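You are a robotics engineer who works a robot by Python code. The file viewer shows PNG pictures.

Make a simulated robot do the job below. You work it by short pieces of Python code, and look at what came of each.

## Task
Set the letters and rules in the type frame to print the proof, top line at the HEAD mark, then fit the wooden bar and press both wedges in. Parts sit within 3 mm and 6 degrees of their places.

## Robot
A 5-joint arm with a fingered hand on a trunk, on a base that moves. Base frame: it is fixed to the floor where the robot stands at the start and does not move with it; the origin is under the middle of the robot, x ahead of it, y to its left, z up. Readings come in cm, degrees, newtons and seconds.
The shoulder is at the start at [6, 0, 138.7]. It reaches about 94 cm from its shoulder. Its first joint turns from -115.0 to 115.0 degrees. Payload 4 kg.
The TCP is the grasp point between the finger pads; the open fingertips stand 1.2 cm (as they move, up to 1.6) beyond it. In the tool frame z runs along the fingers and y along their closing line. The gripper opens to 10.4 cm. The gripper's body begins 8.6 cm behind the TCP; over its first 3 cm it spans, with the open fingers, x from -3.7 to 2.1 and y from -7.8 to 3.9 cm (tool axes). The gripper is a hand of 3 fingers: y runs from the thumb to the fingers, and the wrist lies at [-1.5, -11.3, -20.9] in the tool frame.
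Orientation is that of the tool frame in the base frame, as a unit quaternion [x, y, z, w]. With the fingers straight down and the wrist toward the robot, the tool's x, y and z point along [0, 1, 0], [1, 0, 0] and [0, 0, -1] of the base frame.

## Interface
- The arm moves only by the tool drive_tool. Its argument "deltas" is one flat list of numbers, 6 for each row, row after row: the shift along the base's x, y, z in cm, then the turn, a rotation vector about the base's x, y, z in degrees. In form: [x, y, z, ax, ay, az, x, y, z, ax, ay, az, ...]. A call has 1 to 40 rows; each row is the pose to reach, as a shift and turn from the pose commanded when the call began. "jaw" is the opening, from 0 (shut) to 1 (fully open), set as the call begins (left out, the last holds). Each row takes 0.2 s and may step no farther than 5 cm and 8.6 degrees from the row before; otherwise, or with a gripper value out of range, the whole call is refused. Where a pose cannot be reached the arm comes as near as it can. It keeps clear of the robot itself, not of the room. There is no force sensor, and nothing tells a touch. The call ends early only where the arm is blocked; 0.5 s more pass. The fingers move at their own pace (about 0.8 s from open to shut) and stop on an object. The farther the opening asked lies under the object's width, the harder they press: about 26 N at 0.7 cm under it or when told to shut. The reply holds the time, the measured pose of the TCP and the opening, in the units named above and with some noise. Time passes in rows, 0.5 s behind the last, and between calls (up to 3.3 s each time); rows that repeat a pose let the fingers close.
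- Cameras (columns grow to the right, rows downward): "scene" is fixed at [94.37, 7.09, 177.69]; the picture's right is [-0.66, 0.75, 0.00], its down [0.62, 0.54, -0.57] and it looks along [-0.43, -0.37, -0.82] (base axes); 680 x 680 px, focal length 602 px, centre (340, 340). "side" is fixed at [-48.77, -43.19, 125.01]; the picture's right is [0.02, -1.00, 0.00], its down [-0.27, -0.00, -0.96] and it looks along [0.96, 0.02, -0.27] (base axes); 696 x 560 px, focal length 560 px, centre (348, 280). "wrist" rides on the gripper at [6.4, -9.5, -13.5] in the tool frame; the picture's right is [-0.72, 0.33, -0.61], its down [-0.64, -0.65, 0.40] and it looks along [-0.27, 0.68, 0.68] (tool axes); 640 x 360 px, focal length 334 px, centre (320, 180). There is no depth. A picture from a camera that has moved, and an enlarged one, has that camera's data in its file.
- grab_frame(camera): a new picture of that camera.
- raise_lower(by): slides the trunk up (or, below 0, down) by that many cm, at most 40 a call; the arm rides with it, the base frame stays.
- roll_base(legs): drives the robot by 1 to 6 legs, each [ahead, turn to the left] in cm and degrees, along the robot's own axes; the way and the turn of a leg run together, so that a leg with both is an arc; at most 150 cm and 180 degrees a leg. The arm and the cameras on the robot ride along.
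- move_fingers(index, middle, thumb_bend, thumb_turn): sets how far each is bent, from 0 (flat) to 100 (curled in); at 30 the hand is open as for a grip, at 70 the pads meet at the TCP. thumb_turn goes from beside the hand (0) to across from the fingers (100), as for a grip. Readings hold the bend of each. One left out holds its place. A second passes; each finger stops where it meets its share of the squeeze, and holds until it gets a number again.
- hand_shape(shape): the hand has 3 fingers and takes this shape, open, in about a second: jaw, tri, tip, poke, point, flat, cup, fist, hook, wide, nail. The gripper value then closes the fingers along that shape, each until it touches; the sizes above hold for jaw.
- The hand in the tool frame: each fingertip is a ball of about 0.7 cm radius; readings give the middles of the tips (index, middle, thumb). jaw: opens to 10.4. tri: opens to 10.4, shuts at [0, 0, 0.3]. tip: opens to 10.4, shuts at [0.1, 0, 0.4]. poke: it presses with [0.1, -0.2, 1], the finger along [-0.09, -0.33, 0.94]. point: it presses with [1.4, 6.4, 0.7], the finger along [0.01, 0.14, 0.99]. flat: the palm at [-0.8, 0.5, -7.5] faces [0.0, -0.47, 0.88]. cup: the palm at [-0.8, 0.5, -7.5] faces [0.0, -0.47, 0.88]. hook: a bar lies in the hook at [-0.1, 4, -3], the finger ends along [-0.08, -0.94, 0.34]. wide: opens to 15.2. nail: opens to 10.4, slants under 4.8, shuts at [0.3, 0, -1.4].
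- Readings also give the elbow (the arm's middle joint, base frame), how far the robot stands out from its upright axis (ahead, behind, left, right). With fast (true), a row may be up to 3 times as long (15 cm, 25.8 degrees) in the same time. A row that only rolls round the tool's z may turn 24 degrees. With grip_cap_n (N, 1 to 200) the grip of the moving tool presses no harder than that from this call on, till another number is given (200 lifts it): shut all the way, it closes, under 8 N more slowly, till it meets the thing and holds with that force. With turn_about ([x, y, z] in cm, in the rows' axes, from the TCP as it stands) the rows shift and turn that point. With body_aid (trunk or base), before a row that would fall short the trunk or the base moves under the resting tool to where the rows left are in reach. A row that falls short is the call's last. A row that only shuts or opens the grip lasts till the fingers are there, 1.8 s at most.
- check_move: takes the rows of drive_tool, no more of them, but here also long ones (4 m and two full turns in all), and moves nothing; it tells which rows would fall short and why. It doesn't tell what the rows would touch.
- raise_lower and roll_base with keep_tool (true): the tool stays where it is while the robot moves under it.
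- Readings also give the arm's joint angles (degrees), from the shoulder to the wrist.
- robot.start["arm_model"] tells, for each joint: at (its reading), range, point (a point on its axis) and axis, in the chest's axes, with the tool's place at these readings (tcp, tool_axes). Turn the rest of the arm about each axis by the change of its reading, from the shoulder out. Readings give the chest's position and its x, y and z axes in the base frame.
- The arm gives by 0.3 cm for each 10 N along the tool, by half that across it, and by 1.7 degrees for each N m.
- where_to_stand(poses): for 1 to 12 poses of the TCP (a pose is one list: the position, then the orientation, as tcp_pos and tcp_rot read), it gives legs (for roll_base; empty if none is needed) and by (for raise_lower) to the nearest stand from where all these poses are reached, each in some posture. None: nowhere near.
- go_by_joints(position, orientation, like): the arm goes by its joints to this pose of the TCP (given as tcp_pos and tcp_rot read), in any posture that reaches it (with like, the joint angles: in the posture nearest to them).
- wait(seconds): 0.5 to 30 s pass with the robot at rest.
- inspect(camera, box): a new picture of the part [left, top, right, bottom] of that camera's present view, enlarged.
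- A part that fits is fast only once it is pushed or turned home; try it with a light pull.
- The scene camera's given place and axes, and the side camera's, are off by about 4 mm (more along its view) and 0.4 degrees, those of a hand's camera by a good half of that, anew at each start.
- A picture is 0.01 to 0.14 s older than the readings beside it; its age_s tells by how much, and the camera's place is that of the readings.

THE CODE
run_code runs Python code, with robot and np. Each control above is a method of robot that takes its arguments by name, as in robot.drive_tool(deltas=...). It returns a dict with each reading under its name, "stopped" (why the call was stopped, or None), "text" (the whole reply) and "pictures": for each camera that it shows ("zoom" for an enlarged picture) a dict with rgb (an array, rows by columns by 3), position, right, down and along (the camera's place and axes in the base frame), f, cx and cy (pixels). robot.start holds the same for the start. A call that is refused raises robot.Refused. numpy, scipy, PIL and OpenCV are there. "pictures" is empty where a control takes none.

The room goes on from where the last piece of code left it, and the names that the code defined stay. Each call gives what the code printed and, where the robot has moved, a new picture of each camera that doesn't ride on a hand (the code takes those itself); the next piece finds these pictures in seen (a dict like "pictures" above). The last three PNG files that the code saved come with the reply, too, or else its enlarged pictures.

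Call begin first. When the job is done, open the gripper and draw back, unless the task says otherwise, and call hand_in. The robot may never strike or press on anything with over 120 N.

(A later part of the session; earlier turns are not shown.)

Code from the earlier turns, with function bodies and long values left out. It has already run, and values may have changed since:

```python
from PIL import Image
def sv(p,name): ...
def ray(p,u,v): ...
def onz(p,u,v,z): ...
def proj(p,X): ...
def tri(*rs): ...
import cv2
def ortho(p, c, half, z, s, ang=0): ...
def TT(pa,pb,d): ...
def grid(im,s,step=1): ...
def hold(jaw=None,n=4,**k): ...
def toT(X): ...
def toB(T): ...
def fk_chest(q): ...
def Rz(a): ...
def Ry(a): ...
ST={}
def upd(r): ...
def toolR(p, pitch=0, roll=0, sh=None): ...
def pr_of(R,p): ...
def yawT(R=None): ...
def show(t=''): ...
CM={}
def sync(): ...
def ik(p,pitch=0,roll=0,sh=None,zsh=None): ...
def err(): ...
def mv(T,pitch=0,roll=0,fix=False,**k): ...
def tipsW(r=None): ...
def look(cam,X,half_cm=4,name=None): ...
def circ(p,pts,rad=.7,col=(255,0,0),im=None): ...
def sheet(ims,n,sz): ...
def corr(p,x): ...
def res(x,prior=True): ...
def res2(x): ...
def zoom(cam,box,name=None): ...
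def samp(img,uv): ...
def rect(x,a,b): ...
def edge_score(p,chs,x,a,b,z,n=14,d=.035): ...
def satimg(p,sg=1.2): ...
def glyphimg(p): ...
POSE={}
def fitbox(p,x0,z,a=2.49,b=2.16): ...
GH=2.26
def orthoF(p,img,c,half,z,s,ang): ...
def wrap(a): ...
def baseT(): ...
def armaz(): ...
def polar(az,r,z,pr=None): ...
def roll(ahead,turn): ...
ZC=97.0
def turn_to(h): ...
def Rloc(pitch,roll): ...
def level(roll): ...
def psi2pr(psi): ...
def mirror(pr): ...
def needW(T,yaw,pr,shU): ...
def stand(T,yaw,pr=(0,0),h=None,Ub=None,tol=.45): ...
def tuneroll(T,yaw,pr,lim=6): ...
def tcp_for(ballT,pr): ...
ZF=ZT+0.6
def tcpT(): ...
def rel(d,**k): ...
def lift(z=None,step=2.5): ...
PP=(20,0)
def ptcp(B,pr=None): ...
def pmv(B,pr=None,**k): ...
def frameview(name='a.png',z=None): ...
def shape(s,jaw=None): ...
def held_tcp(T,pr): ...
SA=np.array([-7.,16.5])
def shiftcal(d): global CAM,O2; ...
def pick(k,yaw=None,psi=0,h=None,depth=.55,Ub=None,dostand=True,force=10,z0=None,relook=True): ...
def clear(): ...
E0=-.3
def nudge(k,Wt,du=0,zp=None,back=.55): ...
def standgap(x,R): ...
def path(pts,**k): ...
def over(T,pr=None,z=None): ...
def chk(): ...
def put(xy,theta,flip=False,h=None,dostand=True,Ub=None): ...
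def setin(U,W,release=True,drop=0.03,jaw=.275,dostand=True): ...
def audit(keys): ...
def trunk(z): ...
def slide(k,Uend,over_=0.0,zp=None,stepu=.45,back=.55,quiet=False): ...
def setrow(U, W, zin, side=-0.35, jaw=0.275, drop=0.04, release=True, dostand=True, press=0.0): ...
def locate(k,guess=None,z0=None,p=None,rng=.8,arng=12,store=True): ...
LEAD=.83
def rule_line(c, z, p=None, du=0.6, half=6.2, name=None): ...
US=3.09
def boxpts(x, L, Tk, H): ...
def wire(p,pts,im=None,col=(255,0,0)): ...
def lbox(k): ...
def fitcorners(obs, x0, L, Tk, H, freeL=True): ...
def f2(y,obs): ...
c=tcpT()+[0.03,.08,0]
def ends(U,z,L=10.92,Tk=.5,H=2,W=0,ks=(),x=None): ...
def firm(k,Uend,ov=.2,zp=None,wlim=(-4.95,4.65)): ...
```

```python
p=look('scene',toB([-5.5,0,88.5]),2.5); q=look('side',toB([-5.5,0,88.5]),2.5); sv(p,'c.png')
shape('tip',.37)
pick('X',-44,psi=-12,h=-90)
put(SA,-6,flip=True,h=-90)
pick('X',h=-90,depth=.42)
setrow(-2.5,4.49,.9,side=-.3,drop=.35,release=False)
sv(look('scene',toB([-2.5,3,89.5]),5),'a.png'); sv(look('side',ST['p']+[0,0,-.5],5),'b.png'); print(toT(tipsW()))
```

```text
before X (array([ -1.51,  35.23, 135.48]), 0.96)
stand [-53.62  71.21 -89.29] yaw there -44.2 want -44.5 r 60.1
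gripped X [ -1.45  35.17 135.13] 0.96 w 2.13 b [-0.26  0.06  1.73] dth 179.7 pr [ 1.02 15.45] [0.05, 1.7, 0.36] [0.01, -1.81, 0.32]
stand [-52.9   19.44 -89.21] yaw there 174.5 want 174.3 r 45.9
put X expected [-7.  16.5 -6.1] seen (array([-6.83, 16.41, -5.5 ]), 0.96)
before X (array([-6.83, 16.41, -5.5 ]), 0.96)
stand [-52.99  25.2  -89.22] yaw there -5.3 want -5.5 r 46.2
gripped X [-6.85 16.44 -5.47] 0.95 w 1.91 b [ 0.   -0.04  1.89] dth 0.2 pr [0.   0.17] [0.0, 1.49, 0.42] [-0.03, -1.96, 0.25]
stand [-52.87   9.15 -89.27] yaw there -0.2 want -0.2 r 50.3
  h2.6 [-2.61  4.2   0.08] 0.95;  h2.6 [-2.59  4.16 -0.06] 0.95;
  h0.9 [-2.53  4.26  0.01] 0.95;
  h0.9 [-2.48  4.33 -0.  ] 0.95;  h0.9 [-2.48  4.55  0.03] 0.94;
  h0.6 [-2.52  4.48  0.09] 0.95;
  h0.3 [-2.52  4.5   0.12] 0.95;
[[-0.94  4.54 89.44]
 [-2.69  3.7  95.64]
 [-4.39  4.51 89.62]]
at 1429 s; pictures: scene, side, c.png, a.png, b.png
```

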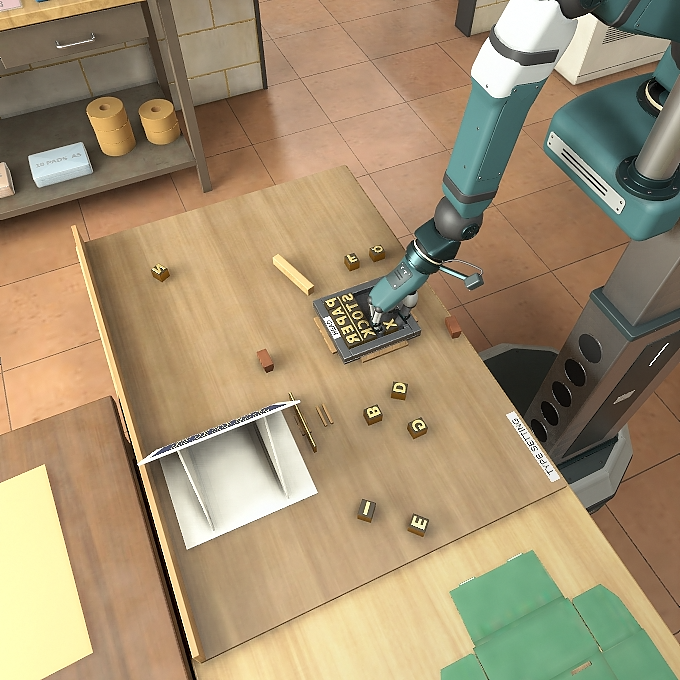

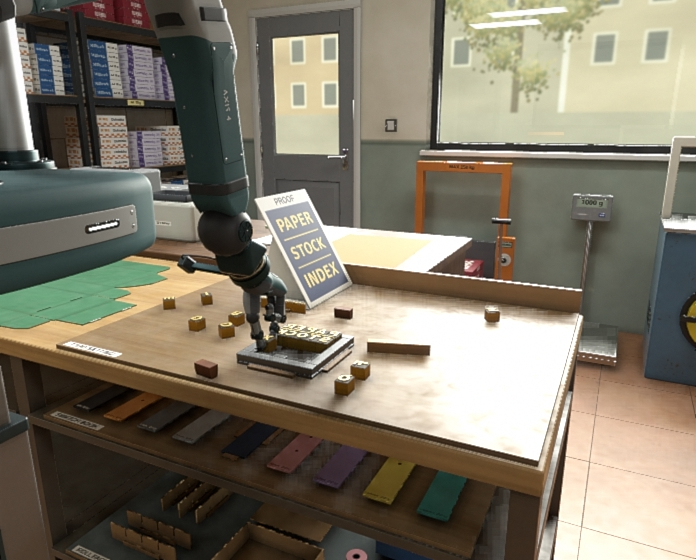

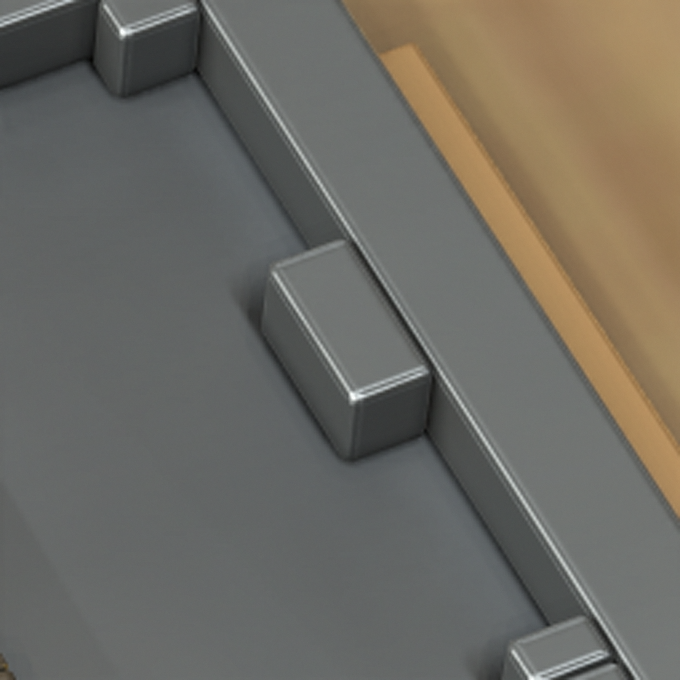

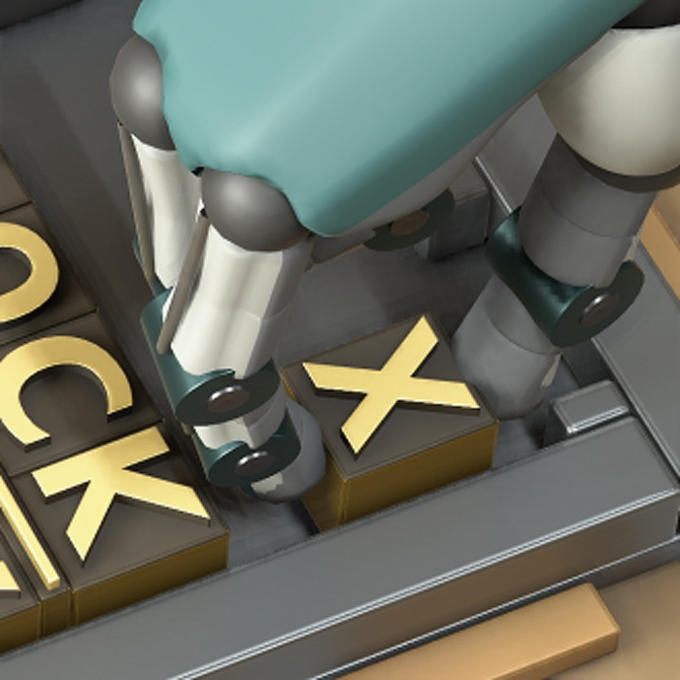

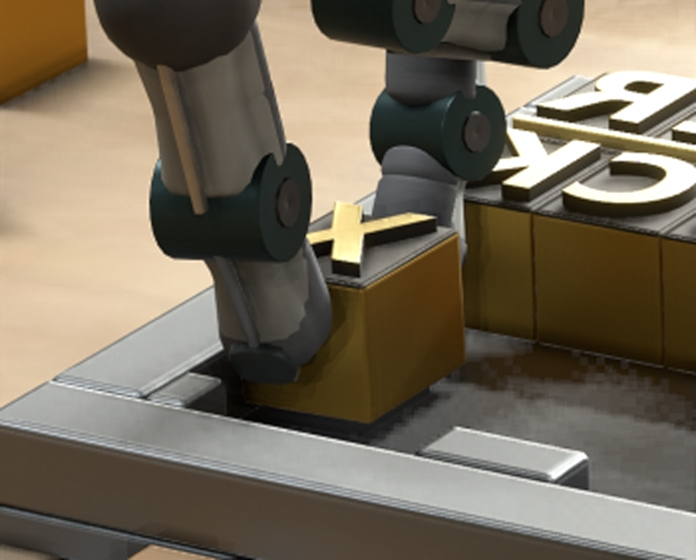

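```python
rel([0,0,-.12],tail=1); upd(hold(.262,4)); lift(93.5); POSE['X']=np.array([-2.5,4.48,0]); print(locate('X',z0=ZF),locate('K',z0=ZF))
clear(); shape('tip',.37)
pick('E2',-47,psi=-24,h=-90)
put(SA,-12,flip=True,h=-90)
pick('E2',h=-90,depth=.42)
setrow(-2.55,POSE['X'][1]-2.21,1.4,drop=.12,jaw=.262)
clear(); frameview()
for k in ('X','E2'): print(k,locate(k,z0=ZF))
```

```text
(array([-2.5 ,  4.44,  0.19]), 0.95) (array([1.79, 4.45, 0.17]), 0.99)
before E2 (array([  9.59,  38.05, 133.33]), 0.97)
stand [-53.66  67.03 -89.21] yaw there -46.6 want -46.7 r 67.2
gripped E2 [  9.51  38.13 133.91] 0.97 w 2.13 b [-0.5  -0.13  1.66] dth -179.4 pr [ 4.22 30.66] [0.08, 1.59, 0.39] [-0.03, -1.98, 0.3]
stand [-52.67  16.66 -89.06] yaw there 167.1 want 167.4 r 45.9
put E2 expected [ -7.    16.5  -12.22] seen (array([ -7.02,  16.47, -12.23]), 0.96)
before E2 (array([ -7.02,  16.48, -12.28]), 0.96)
stand [-52.93  30.92 -89.05] yaw there -12.3 want -12.3 r 46.6
gripped E2 [ -6.96  16.48 -11.42] 0.95 w 2.0 b [-0.    0.04  1.89] dth 0.5 pr [ 0.   -0.03] [-0.01, 1.7, 0.33] [0.01, -1.79, 0.31]
stand [-52.59   7.47 -89.04] yaw there -0.9 want -0.5 r 49.9
  h2.6 [-2.62  1.78 -0.96] 0.96;  h2.6 [-2.55  1.92 -0.58] 0.96;
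  h1.4 [-2.52  1.85 -0.62] 0.96;
  h1.4 [-2.52  2.24 -0.11] 0.95;
  h0.8 [-2.56  2.2   0.36] 0.96;
  h0.1 [-2.62  2.21  0.35] 0.96;
 set E2 (array([-2.6 ,  2.23,  0.76]), 0.95)
X (array([-2.5 ,  4.44,  0.17]), 0.95)
E2 (array([-2.6 ,  2.23,  0.82]), 0.96)
at 1509 s; pictures: scene, side, a.png
```

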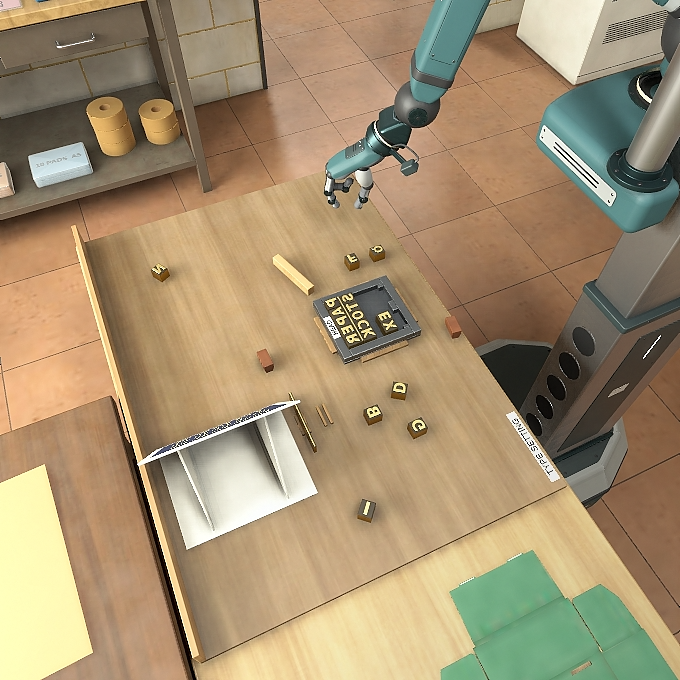

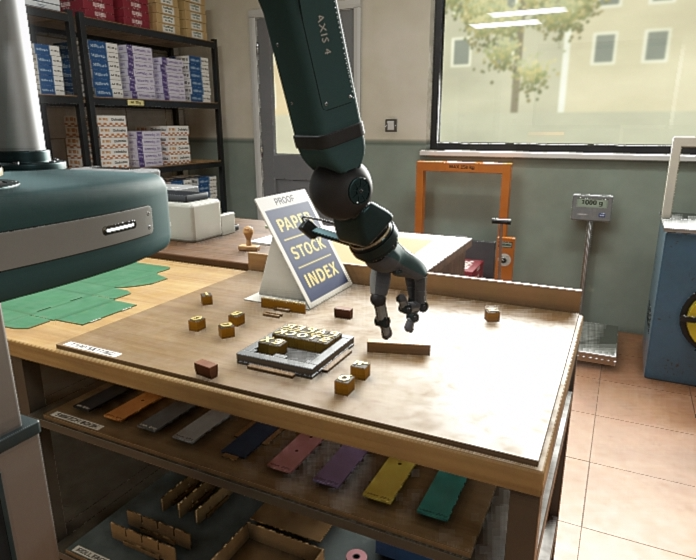

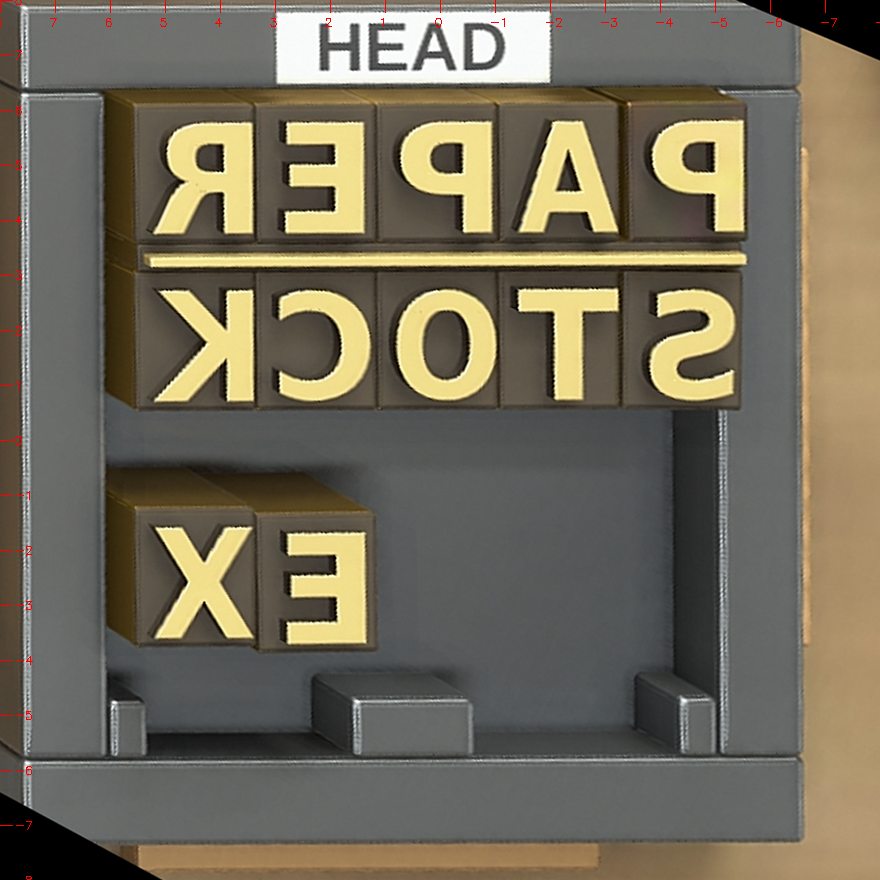

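```python
shape('tip',.37)
pick('D',-35,psi=-15,h=-90)
put(SA,-8,flip=True,h=-90)
pick('D',h=-90,depth=.42)
setrow(-2.42,POSE['E2'][1]-2.19,1.4,drop=.35,jaw=.262)
clear(); frameview()
for k in ('X','E2','D','O'): print(k,locate(k,z0=ZF))
```

```text
before D (array([  1.58,  16.41, 144.36]), 0.97)
stand [-53.21  40.61 -88.98] yaw there -36.0 want -35.6 r 57.6
gripped D [  1.65  16.38 144.97] 0.97 w 2.18 b [-0.29  0.05  1.73] dth -179.6 pr [ 1.47 18.51] [0.09, 1.66, 0.34] [-0.08, -1.83, 0.3]
stand [-52.76  19.63 -88.98] yaw there 172.1 want 171.6 r 45.7
put D expected [-7.   16.5  -7.54] seen (array([-6.78, 16.54, -7.27]), 0.97)
before D (array([-6.78, 16.54, -7.32]), 0.97)
stand [-52.93  27.05 -88.97] yaw there -7.5 want -7.3 r 46.3
gripped D [-6.92 16.58 -7.03] 0.95 w 2.02 b [-0.   -0.16  1.89] dth 0.1 pr [ 0.   -0.18] [0.01, 1.59, 0.34] [0.03, -2.01, 0.3]
stand [-52.6    4.71 -89.05] yaw there -0.2 want -0.1 r 50.1
  h2.6 [-2.24 -0.31  0.8 ] 0.95;  h2.6 [-2.43 -0.28  0.42] 0.95;
  h1.4 [-2.4  -0.31  0.27] 0.96;
  h1.4 [-2.46  0.01  0.93] 0.94;
  h0.9 [-2.43  0.01  1.09] 0.93;
  h0.3 [-2.41 -0.05  1.07] 0.93;  h0.3 [-2.41 -0.03  1.29] 0.94;
 set D (array([-2.43,  0.04,  0.01]), 0.97)
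X (array([-2.5 ,  4.44,  0.11]), 0.95)
E2 (array([-2.6 ,  2.24,  0.24]), 0.96)
D (array([-2.44,  0.03,  0.07]), 0.97)
O (array([1.81, 0.06, 0.65]), 0.98)
at 1577 s; pictures: scene, side, a.png
```

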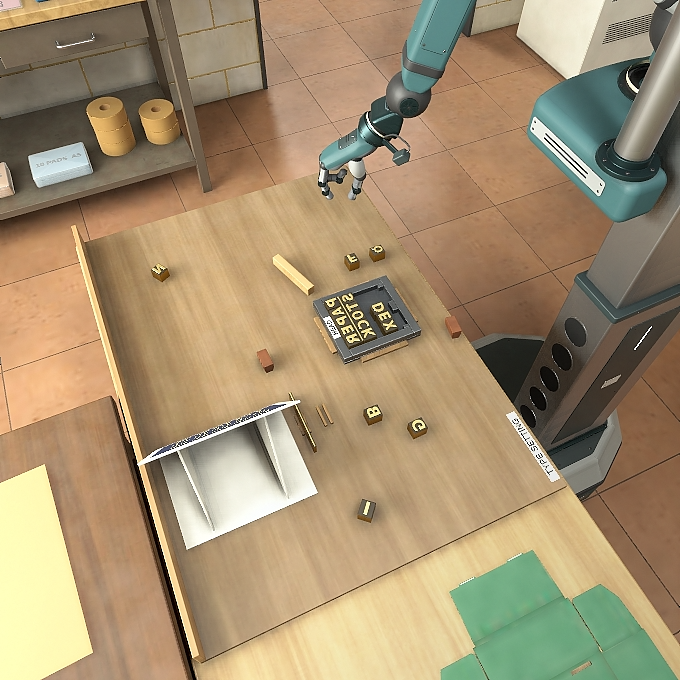

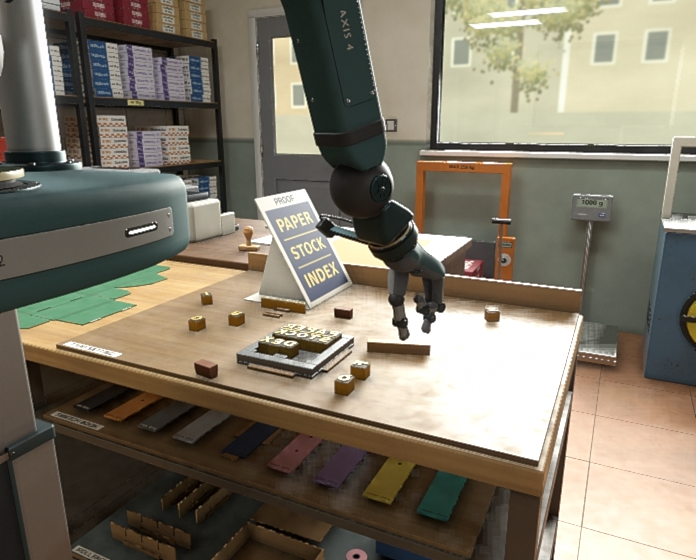

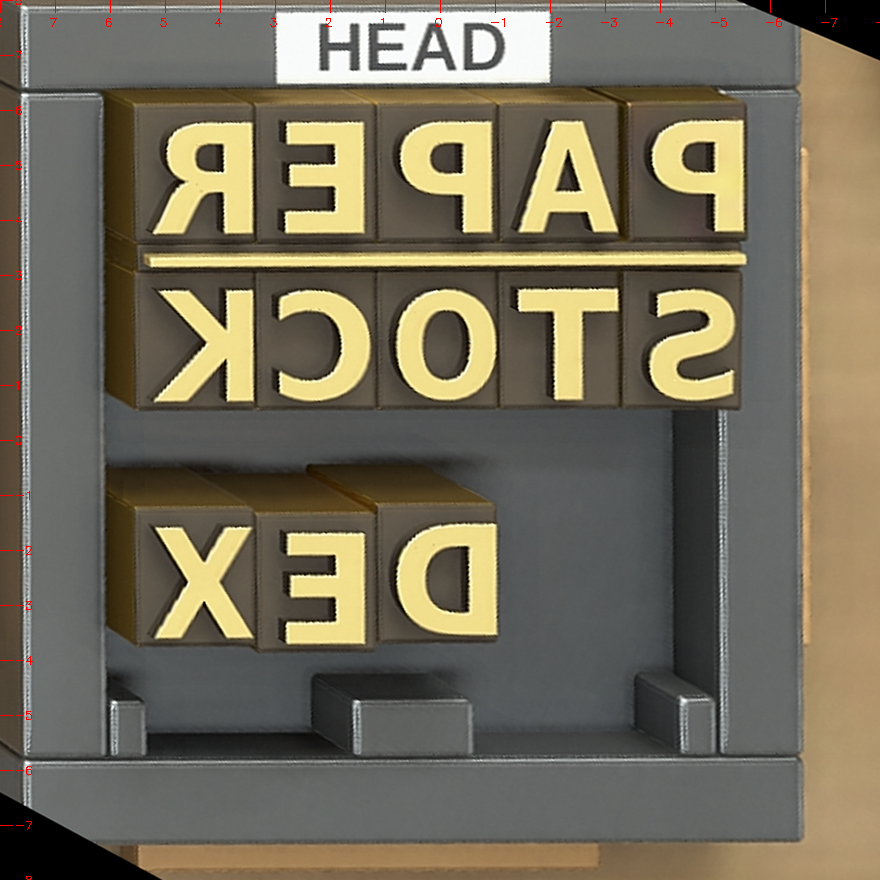

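```python
shape('tip',.34)
x,s=locate('N'); pr=psi2pr(30); yaw=x[2]+90
stand(x,yaw,pr,h=0); polar(0,54,ZC); trunk(121)
print(ik(toB([x[0],x[1],88.7]),*pr))
pick('N',30,psi=30,dostand=False)
a,r=armaz(); polar(a,54,ZC); trunk(131)
put(SA,-36)
pick('N',h=-90,depth=.42)
setrow(-2.55,POSE['D'][1]-2.19,1.4,drop=.12,jaw=.262)
clear(); frameview()
for k in ('X','E2','D','N'): print(k,locate(k,z0=ZF))
```

```text
stand [-52.12 -25.57   0.19] yaw there 30.1 want 30.2 r 78.3
{'ok': True, 'D': np.float64(65.59809987295318), 'q2': np.float64(74.6244118438147), 'q4': np.float64(52.25386524905801), 'q6': np.float64(9.102010695039453), 'az': np.float64(-25.03416073101809)}
before N (array([ 32.14, -26.38, -59.83]), 0.97)
gripped N [ 32.14 -26.38 -59.83] 0.02 w 1.5 b [ 0.62 -0.02  1.63] dth -90.1 pr [  7.05 -38.83] [0.01, 1.52, 0.46] [-0.07, -1.59, 0.33]
stand [-52.99  -8.84  93.17] yaw there 53.9 want 54.1 r 50.2
put N expected [ -7.    16.5  -35.88] seen (array([ -6.92,  16.48, -35.69]), 0.97)
before N (array([ -6.92,  16.48, -35.69]), 0.97)
stand [-53.33  54.08 -89.77] yaw there -35.8 want -35.7 r 56.1
gripped N [ -6.92  16.48 -35.69] 0.74 w 1.96 b [-0.02 -0.02  1.89] dth -0.1 pr [ 0.   -0.13] [0.0, 1.6, 0.41] [0.07, -1.9, 0.27]
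stand [-53.21   2.34 -89.78] yaw there -0.0 want 0.1 r 50.7
  h2.6 [-2.49 -2.41 -0.12] 0.97;  h2.6 [-2.48 -2.41 -0.09] 0.97;  h2.6 [-2.63 -2.55 -0.05] 0.97;
  h1.4 [-2.57 -2.55  1.36] 0.97;
  h1.4 [-2.55 -2.21  1.54] 0.96;
  h0.8 [-2.59 -2.17  1.56] 0.93;
  h0.1 [-2.62 -2.14  0.16] 0.84;
 set N (array([-2.65, -2.19, -0.52]), 0.97)
X (array([-2.5 ,  4.44,  0.11]), 0.95)
E2 (array([-2.6 ,  2.24,  0.24]), 0.96)
D (array([-2.43,  0.04, -0.04]), 0.97)
N (array([-2.65, -2.19, -0.44]), 0.97)
at 1690 s; pictures: scene, side, a.png
```

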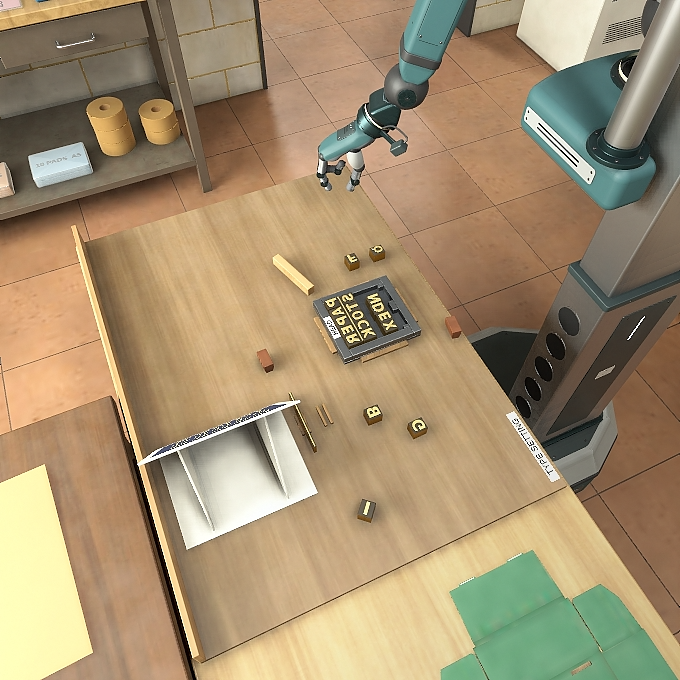

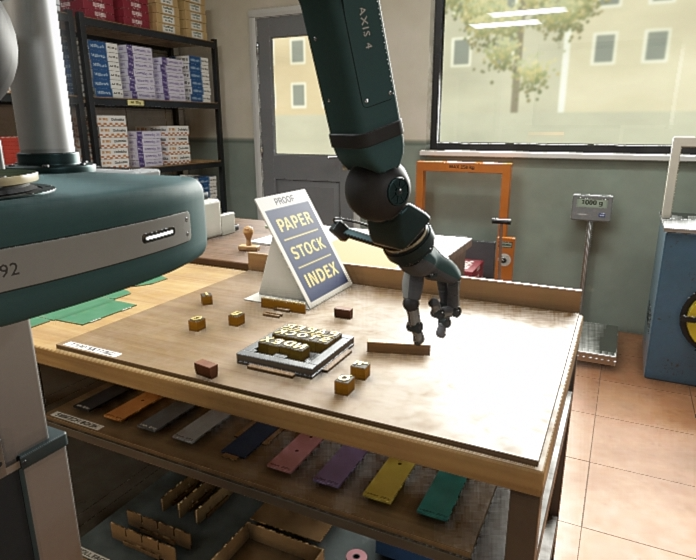

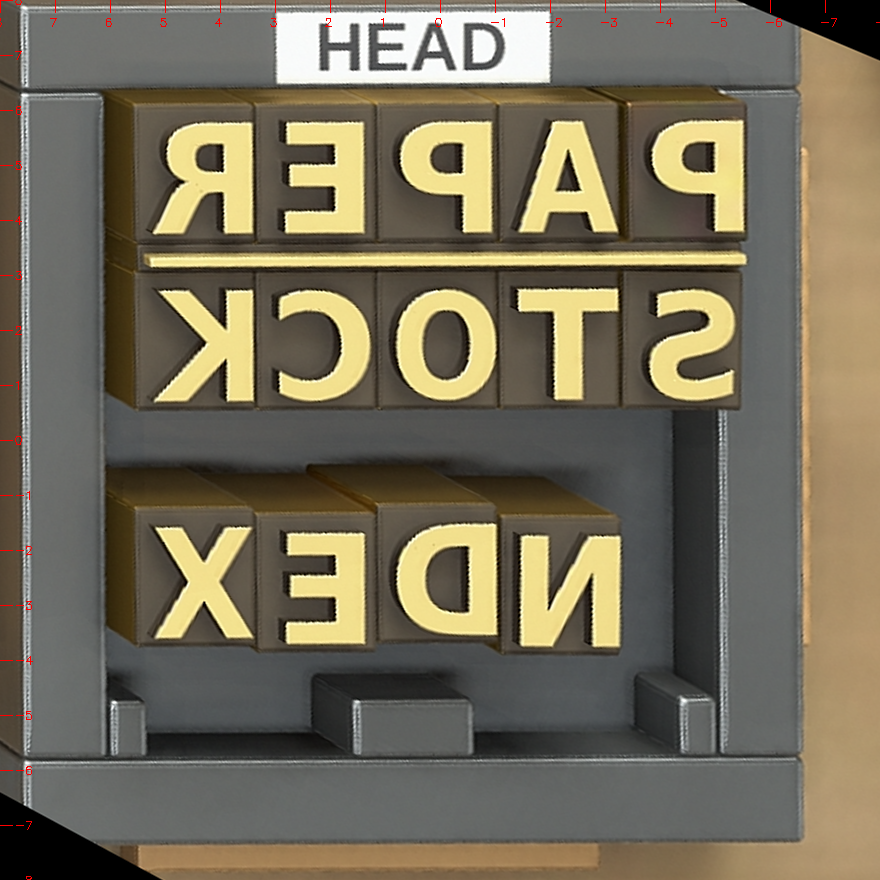

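```python
shape('tip',.37)
pick('I',48,psi=32,h=-75)
put(SA,2,h=-90)
pick('I',h=-90,depth=.42)
setrow(-2.5,-4.35,1.55,side=-.3,drop=.28,jaw=.262,release=False)
sv(look('scene',toB([-2.5,-3,89.5]),5),'a.png'); sv(look('side',ST['p']+[0,0,-.5],5),'b.png')
```

```text
before I (array([15.7 , 32.91, 48.38]), 0.98)
stand [-53.15  20.32 -74.9 ] yaw there 48.3 want 48.4 r 69.8
gripped I [15.7  32.91 48.38] 0.03 w 1.68 b [ 0.67 -0.02  1.61] dth -0.3 pr [  8.27 -41.72] [-0.02, 1.44, 0.4] [-0.02, -2.11, 0.19]
stand [-53.09  50.39 -90.19] yaw there 2.2 want 2.3 r 53.9
put I expected [-7.   16.5   2.26] seen (array([-7.28, 16.42,  2.6 ]), 0.97)
before I (array([-7.28, 16.42,  2.59]), 0.97)
stand [-53.19  18.58 -90.18] yaw there 2.9 want 2.6 r 46.1
gripped I [-7.22 16.43  3.  ] 0.96 w 2.23 b [-0.02  0.04  1.89] dth 0.5 pr [0.   0.35] [0.03, 1.6, 0.41] [0.04, -1.88, 0.27]
stand [-53.21   0.26 -90.19] yaw there -0.1 want -0.5 r 50.7
  h2.6 [-2.66 -4.99  0.02] 0.96;  h2.6 [-2.55 -4.72  0.04] 0.96;
  h1.6 [-2.55 -4.68  0.14] 0.96;
  h1.6 [-2.48 -4.4   0.27] 0.97;
  h0.9 [-2.48 -4.43  0.38] 0.96;
  h0.3 [-2.51 -4.49  0.1 ] 0.96;  h0.3 [-2.5  -4.49  0.1 ] 0.96;
at 1750 s; pictures: scene, side, a.png, b.png
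```

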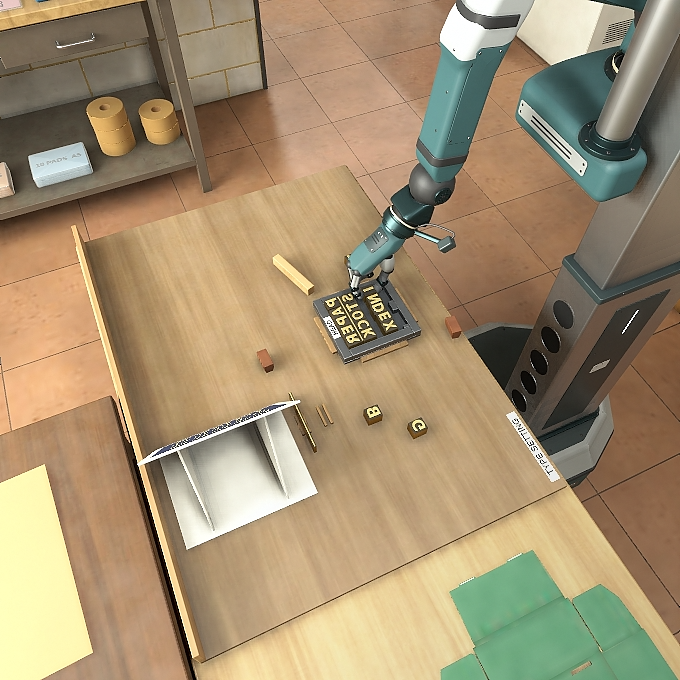

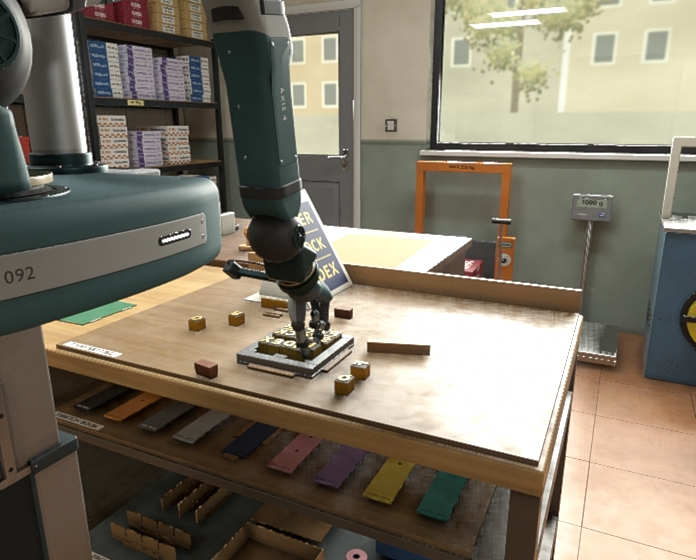

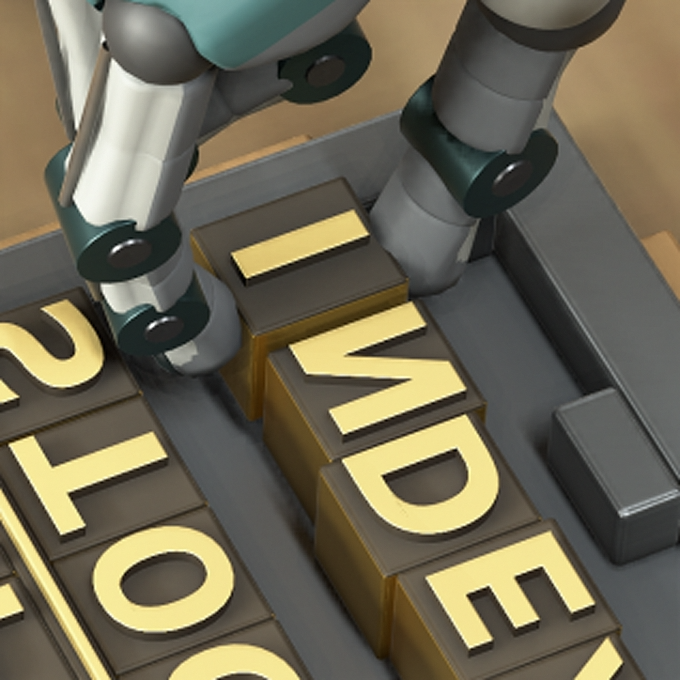

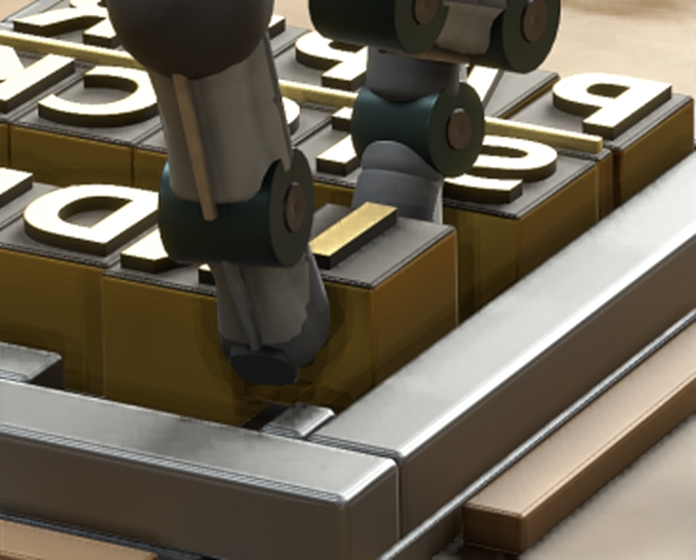

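```python
rel([0,0,-.08],tail=1); upd(hold(.262,4)); lift(93.5); POSE['I']=np.array([-2.5,-4.42,0]); print(locate('I',z0=ZF))
def slide3(k,Uend,wlim,zfun,back=.3):
    shape('poke'); x,s=locate(k,z0=ZF); u=x[0]-1.25-LEAD; w=float(np.clip(x[1]+E0+np.clip(x[2]*.08,-.3,.3),*wlim))
    pmv([u-back,w,91.5],fix=True); pmv([u-back,w,zfun(u-back)],step=.5,tail=1); y,s=locate(k,z0=ZF,store=False); print(k,'down',y,s,ST['r']['fingertips'][0])
    for it in range(7):
        if x[0]>Uend-.07: break
        du=min(.3,Uend-x[0]); u+=du
        pmv([u,w,zfun(u-du)],step=.12); x,s=locate(k,z0=ZF); print('  ',round(u,2),x,s,'lead %.2f'%(x[0]-1.25-u))
        if s<.7 or x[0]-1.25-u>1.3: print('odd'); break
    pmv([u-.25,w,max(zfun(u-.25),CM['p'][2]-.3)],step=.25); lift(92.5); print(' slid',k,locate(k,z0=ZF))
low=lambda u:ZF+1.1
high=lambda u:max(ZF+1.15,88.8+np.sqrt(max(0,.75**2-max(0,u+4.95)**2)))-0.05
stand([-2,0],0,h=-90); over([-4,0],PP)
slide3('E2',-1.72,(2.0,3.9),low)
slide3('N',-1.72,(-4.1,-2.1),low)
slide3('D',-1.72,(-1,1),high)
clear(); frameview()
```

```text
(array([-2.46, -4.36,  0.03]), 0.97)
stand [-53.21   4.76 -90.2 ] yaw there -0.3 want 0.0 r 51.2
E2 down [-2.6   2.25  0.26] 0.96 [0.21, 0.06, 0.27]
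   -4.38 [-2.49  2.25  0.29] 0.96 lead 0.64
   -4.08 [-2.04  2.25  0.44] 0.96 lead 0.79
   -3.78 [-1.77  2.25  0.26] 0.96 lead 0.76
 slid E2 (array([-1.75,  2.25,  0.29]), 0.96)
N down [-2.65 -2.14  0.16] 0.97 [0.23, -0.14, 0.31]
   -4.42 [-2.34 -2.14  0.17] 0.97 lead 0.82
   -4.12 [-1.94 -2.14  0.17] 0.97 lead 0.93
   -3.9 [-1.77 -2.14  0.17] 0.97 lead 0.88
 slid N (array([-1.77, -2.14,  0.17]), 0.97)
D down [-2.43  0.04  0.02] 0.97 [0.17, -0.01, 0.25]
   -4.21 [-2.17  0.04  0.06] 0.97 lead 0.78
   -3.91 [-1.67  0.04 -0.04] 0.97 lead 0.99
 slid D (array([-1.67,  0.04, -0.04]), 0.97)
at 1788 s; pictures: scene, side, a.png
```

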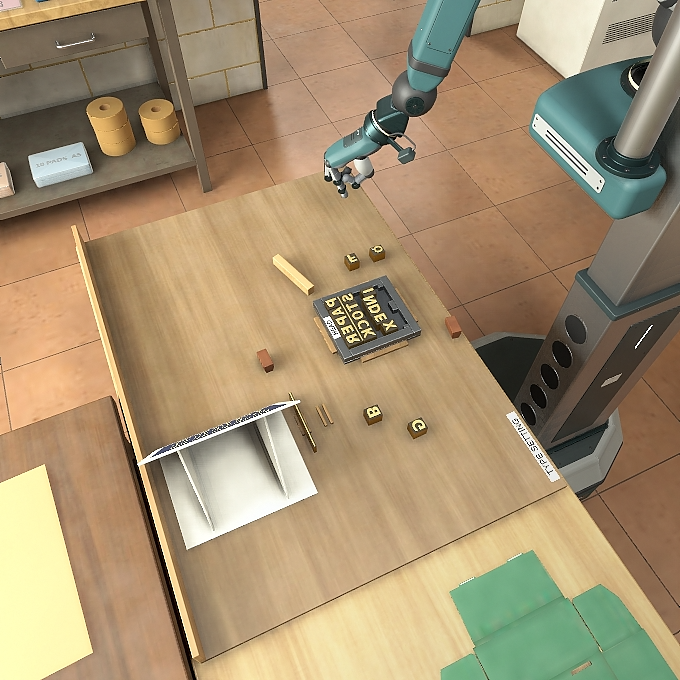

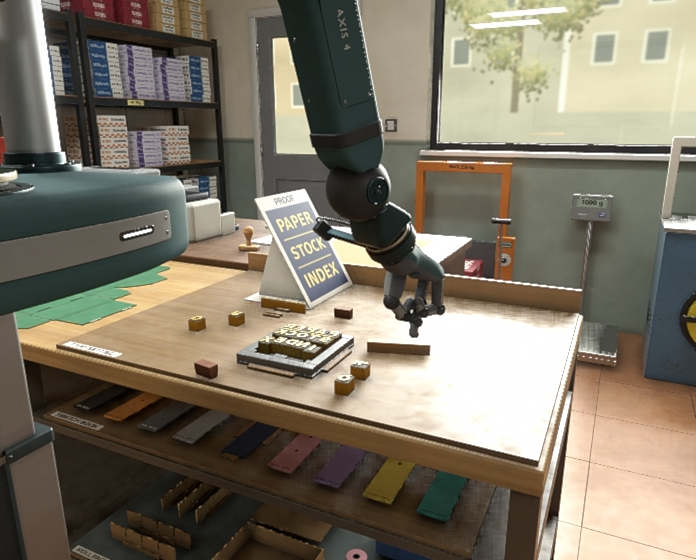

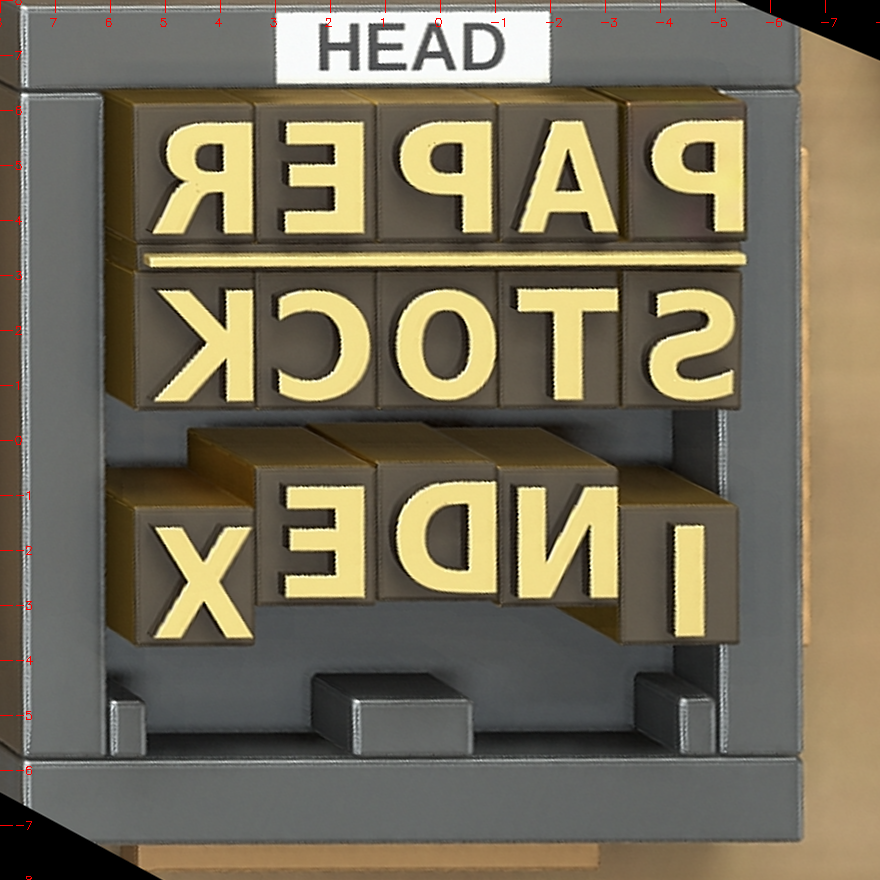

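```python
over([-4,3],PP)
slide3('X',-1.72,(3.8,4.15),high)
slide3('I',-1.72,(-4.65,-4.2),high)
clear(); frameview()
for k in ('X','E2','D','N','I'): print(k,locate(k,z0=ZF))
shape('tri',.13); polar(-42,52,97,psi2pr(0)); upd(robot.wait(seconds=.5)); show(); print(ST['r']['fingertips'])
p=look('side',ST['p']+[0,0,6],11)
im=p['rgb'].copy()
def toolpt(v): return ST['p']+ST['R']@np.array(v,float)
for y in range(-6,7):
    a,b=proj(p,toolpt([-1,y,2])),proj(p,toolpt([-1,y,-14])); cv2.line(im,tuple(a.astype(int)),tuple(b.astype(int)),(255,0,0) if y else (255,255,0),1); cv2.putText(im,str(y),tuple(a.astype(int)+[0,12]),0,.4,(255,0,0),1)
for z in range(-14,3,2):
    a,b=proj(p,toolpt([-1,-6,z])),proj(p,toolpt([-1,6,z])); cv2.line(im,tuple(a.astype(int)),tuple(b.astype(int)),(255,0,0),1); cv2.putText(im,str(z),tuple(b.astype(int)),0,.4,(255,0,0),1)
Image.fromarray(im).save('b.png'); print('view in tool axes',ST['R'].T@ray(p,348,280)[1])
```

```text
X down [-2.49  4.45  0.1 ] 0.95 [0.19, -0.05, 0.34]
   -4.28 [-2.17  4.45  0.19] 0.96 lead 0.86
   -3.98 [-1.79  4.45  0.14] 0.96 lead 0.94
 slid X (array([-1.79,  4.45,  0.13]), 0.95)
I down [-2.46 -4.37  0.06] 0.97 [0.22, 0.08, 0.33]
   -4.23 [-2.21 -4.37 -0.01] 0.97 lead 0.77
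   -3.93 [-1.87 -4.37 -0.21] 0.96 lead 0.81
   -3.78 [-1.73 -4.39  0.1 ] 0.96 lead 0.80
 slid I (array([-1.73, -4.39,  0.09]), 0.97)
X (array([-1.79,  4.45,  0.13]), 0.95)
E2 (array([-1.75,  2.25,  0.25]), 0.96)
D (array([-1.67,  0.04, -0.01]), 0.97)
N (array([-1.77, -2.14,  0.15]), 0.97)
I (array([-1.73, -4.39,  0.07]), 0.97)
 tcpT [-14.89 -36.12  96.96] yaw -43.6 pitch -0.1 roll -0.2 q [-46.4  47.3 117.5 -21.8  -0.2] base [-53.28   4.64 130.96] -90.2 w 1.32 t 1819.0
[[0.9, 1.36, 0.42], [-0.91, 1.38, 0.38], [0.04, -1.49, 0.29]]
view in tool axes [0.76 0.55 0.33]
at 1819 s; pictures: scene, side, a.png, b.png
```

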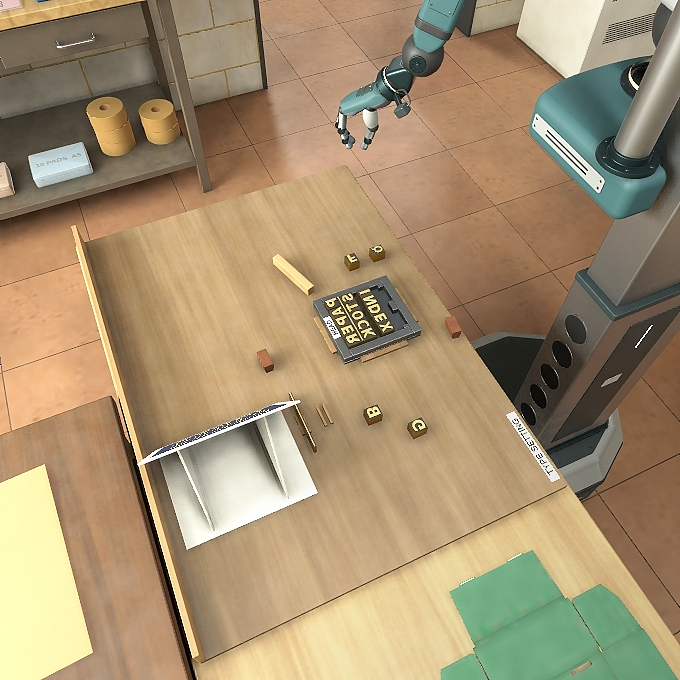

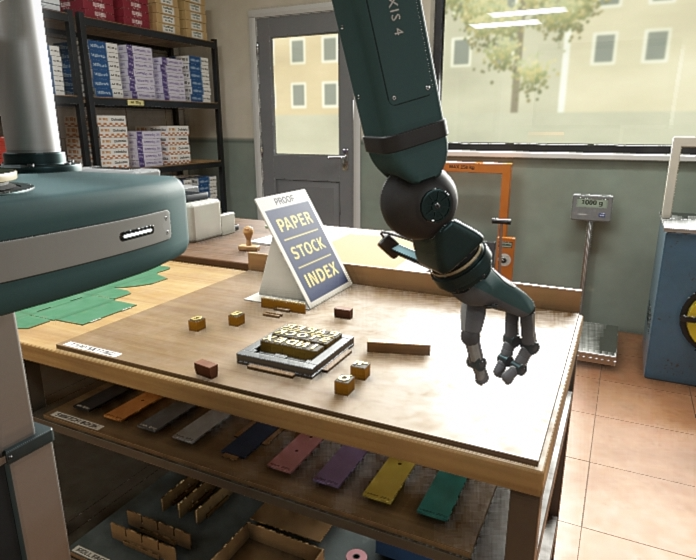

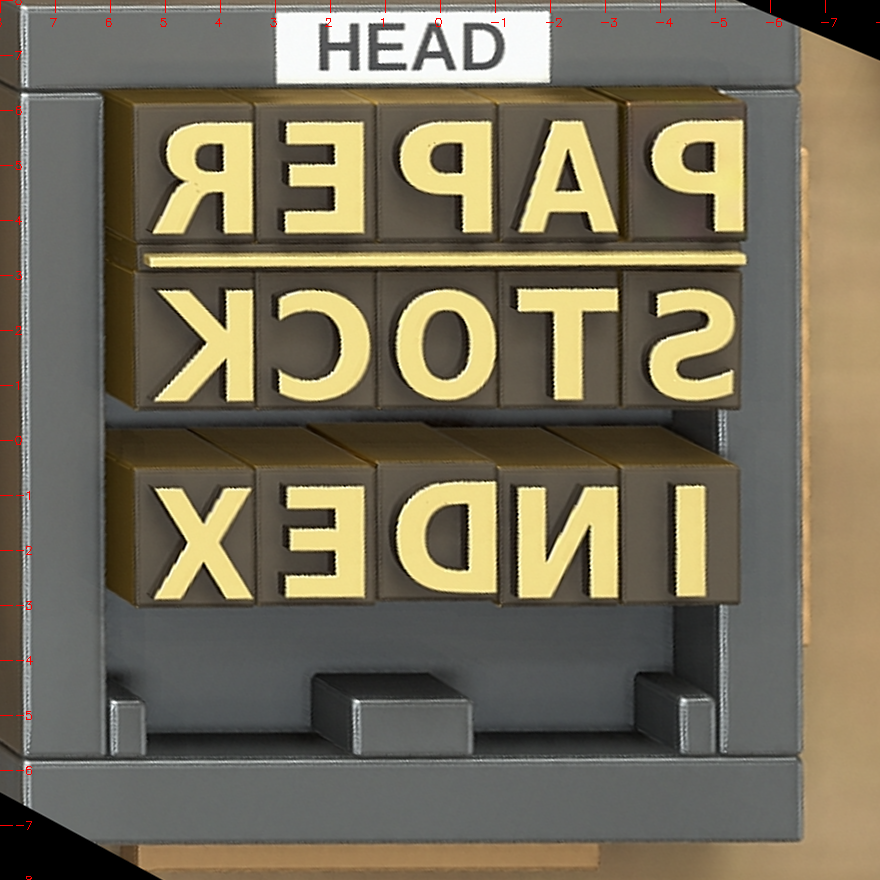

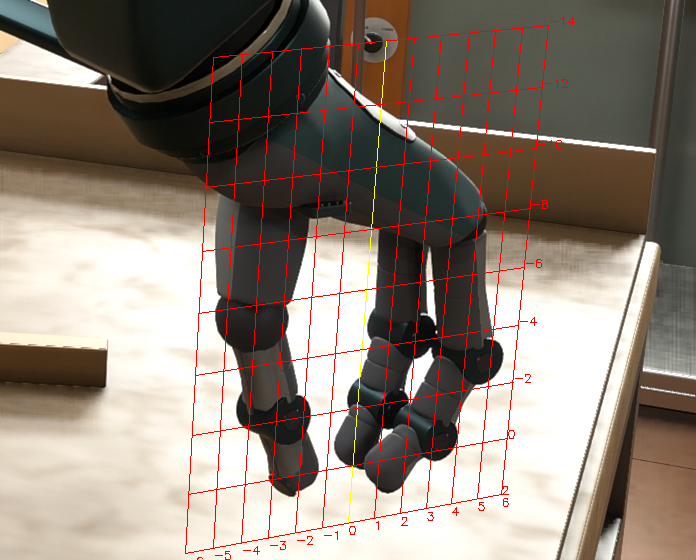

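```python
PV=[(p,ST['p'].copy(),ST['R'].copy())]
polar(-50,52,100,(5,36)); upd(robot.wait(seconds=.5)); show()
p=look('side',ST['p']+[0,0,5],10); PV.append((p,ST['p'].copy(),ST['R'].copy()))
im=np.clip(p['rgb']*1.5,0,255).astype(np.uint8)
for y in range(-6,7):
    a,b=proj(p,toolpt([-1,y,2])),proj(p,toolpt([-1,y,-14])); cv2.line(im,tuple(a.astype(int)),tuple(b.astype(int)),(255,0,0) if y else (255,255,0),1); cv2.putText(im,str(y),tuple(a.astype(int)+[0,12]),0,.4,(255,0,0),1)
for z in range(-14,3,2):
    a,b=proj(p,toolpt([-1,-6,z])),proj(p,toolpt([-1,6,z])); cv2.line(im,tuple(a.astype(int)),tuple(b.astype(int)),(255,0,0),1); cv2.putText(im,str(z),tuple(b.astype(int)),0,.4,(255,0,0),1)
Image.fromarray(im).save('b.png'); print('view in tool axes',ST['R'].T@ray(p,348,280)[1])
Image.fromarray(np.clip(PV[0][0]['rgb']*1.8,0,255).astype(np.uint8)).save('a.png'); Image.fromarray(np.clip(p['rgb']*1.8,0,255).astype(np.uint8)).save('c.png')
```

```text
tcpT [-20.   -41.   100.08] yaw -81.4 pitch 4.8 roll 35.6 q [-36.5  43.8 124.  -29.8  35.6] base [-53.29   4.64 130.96] -90.2 w 1.31 t 1821.6
view in tool axes [0.74 0.04 0.67]
at 1822 s; pictures: scene, side, b.png, a.png, c.png
```

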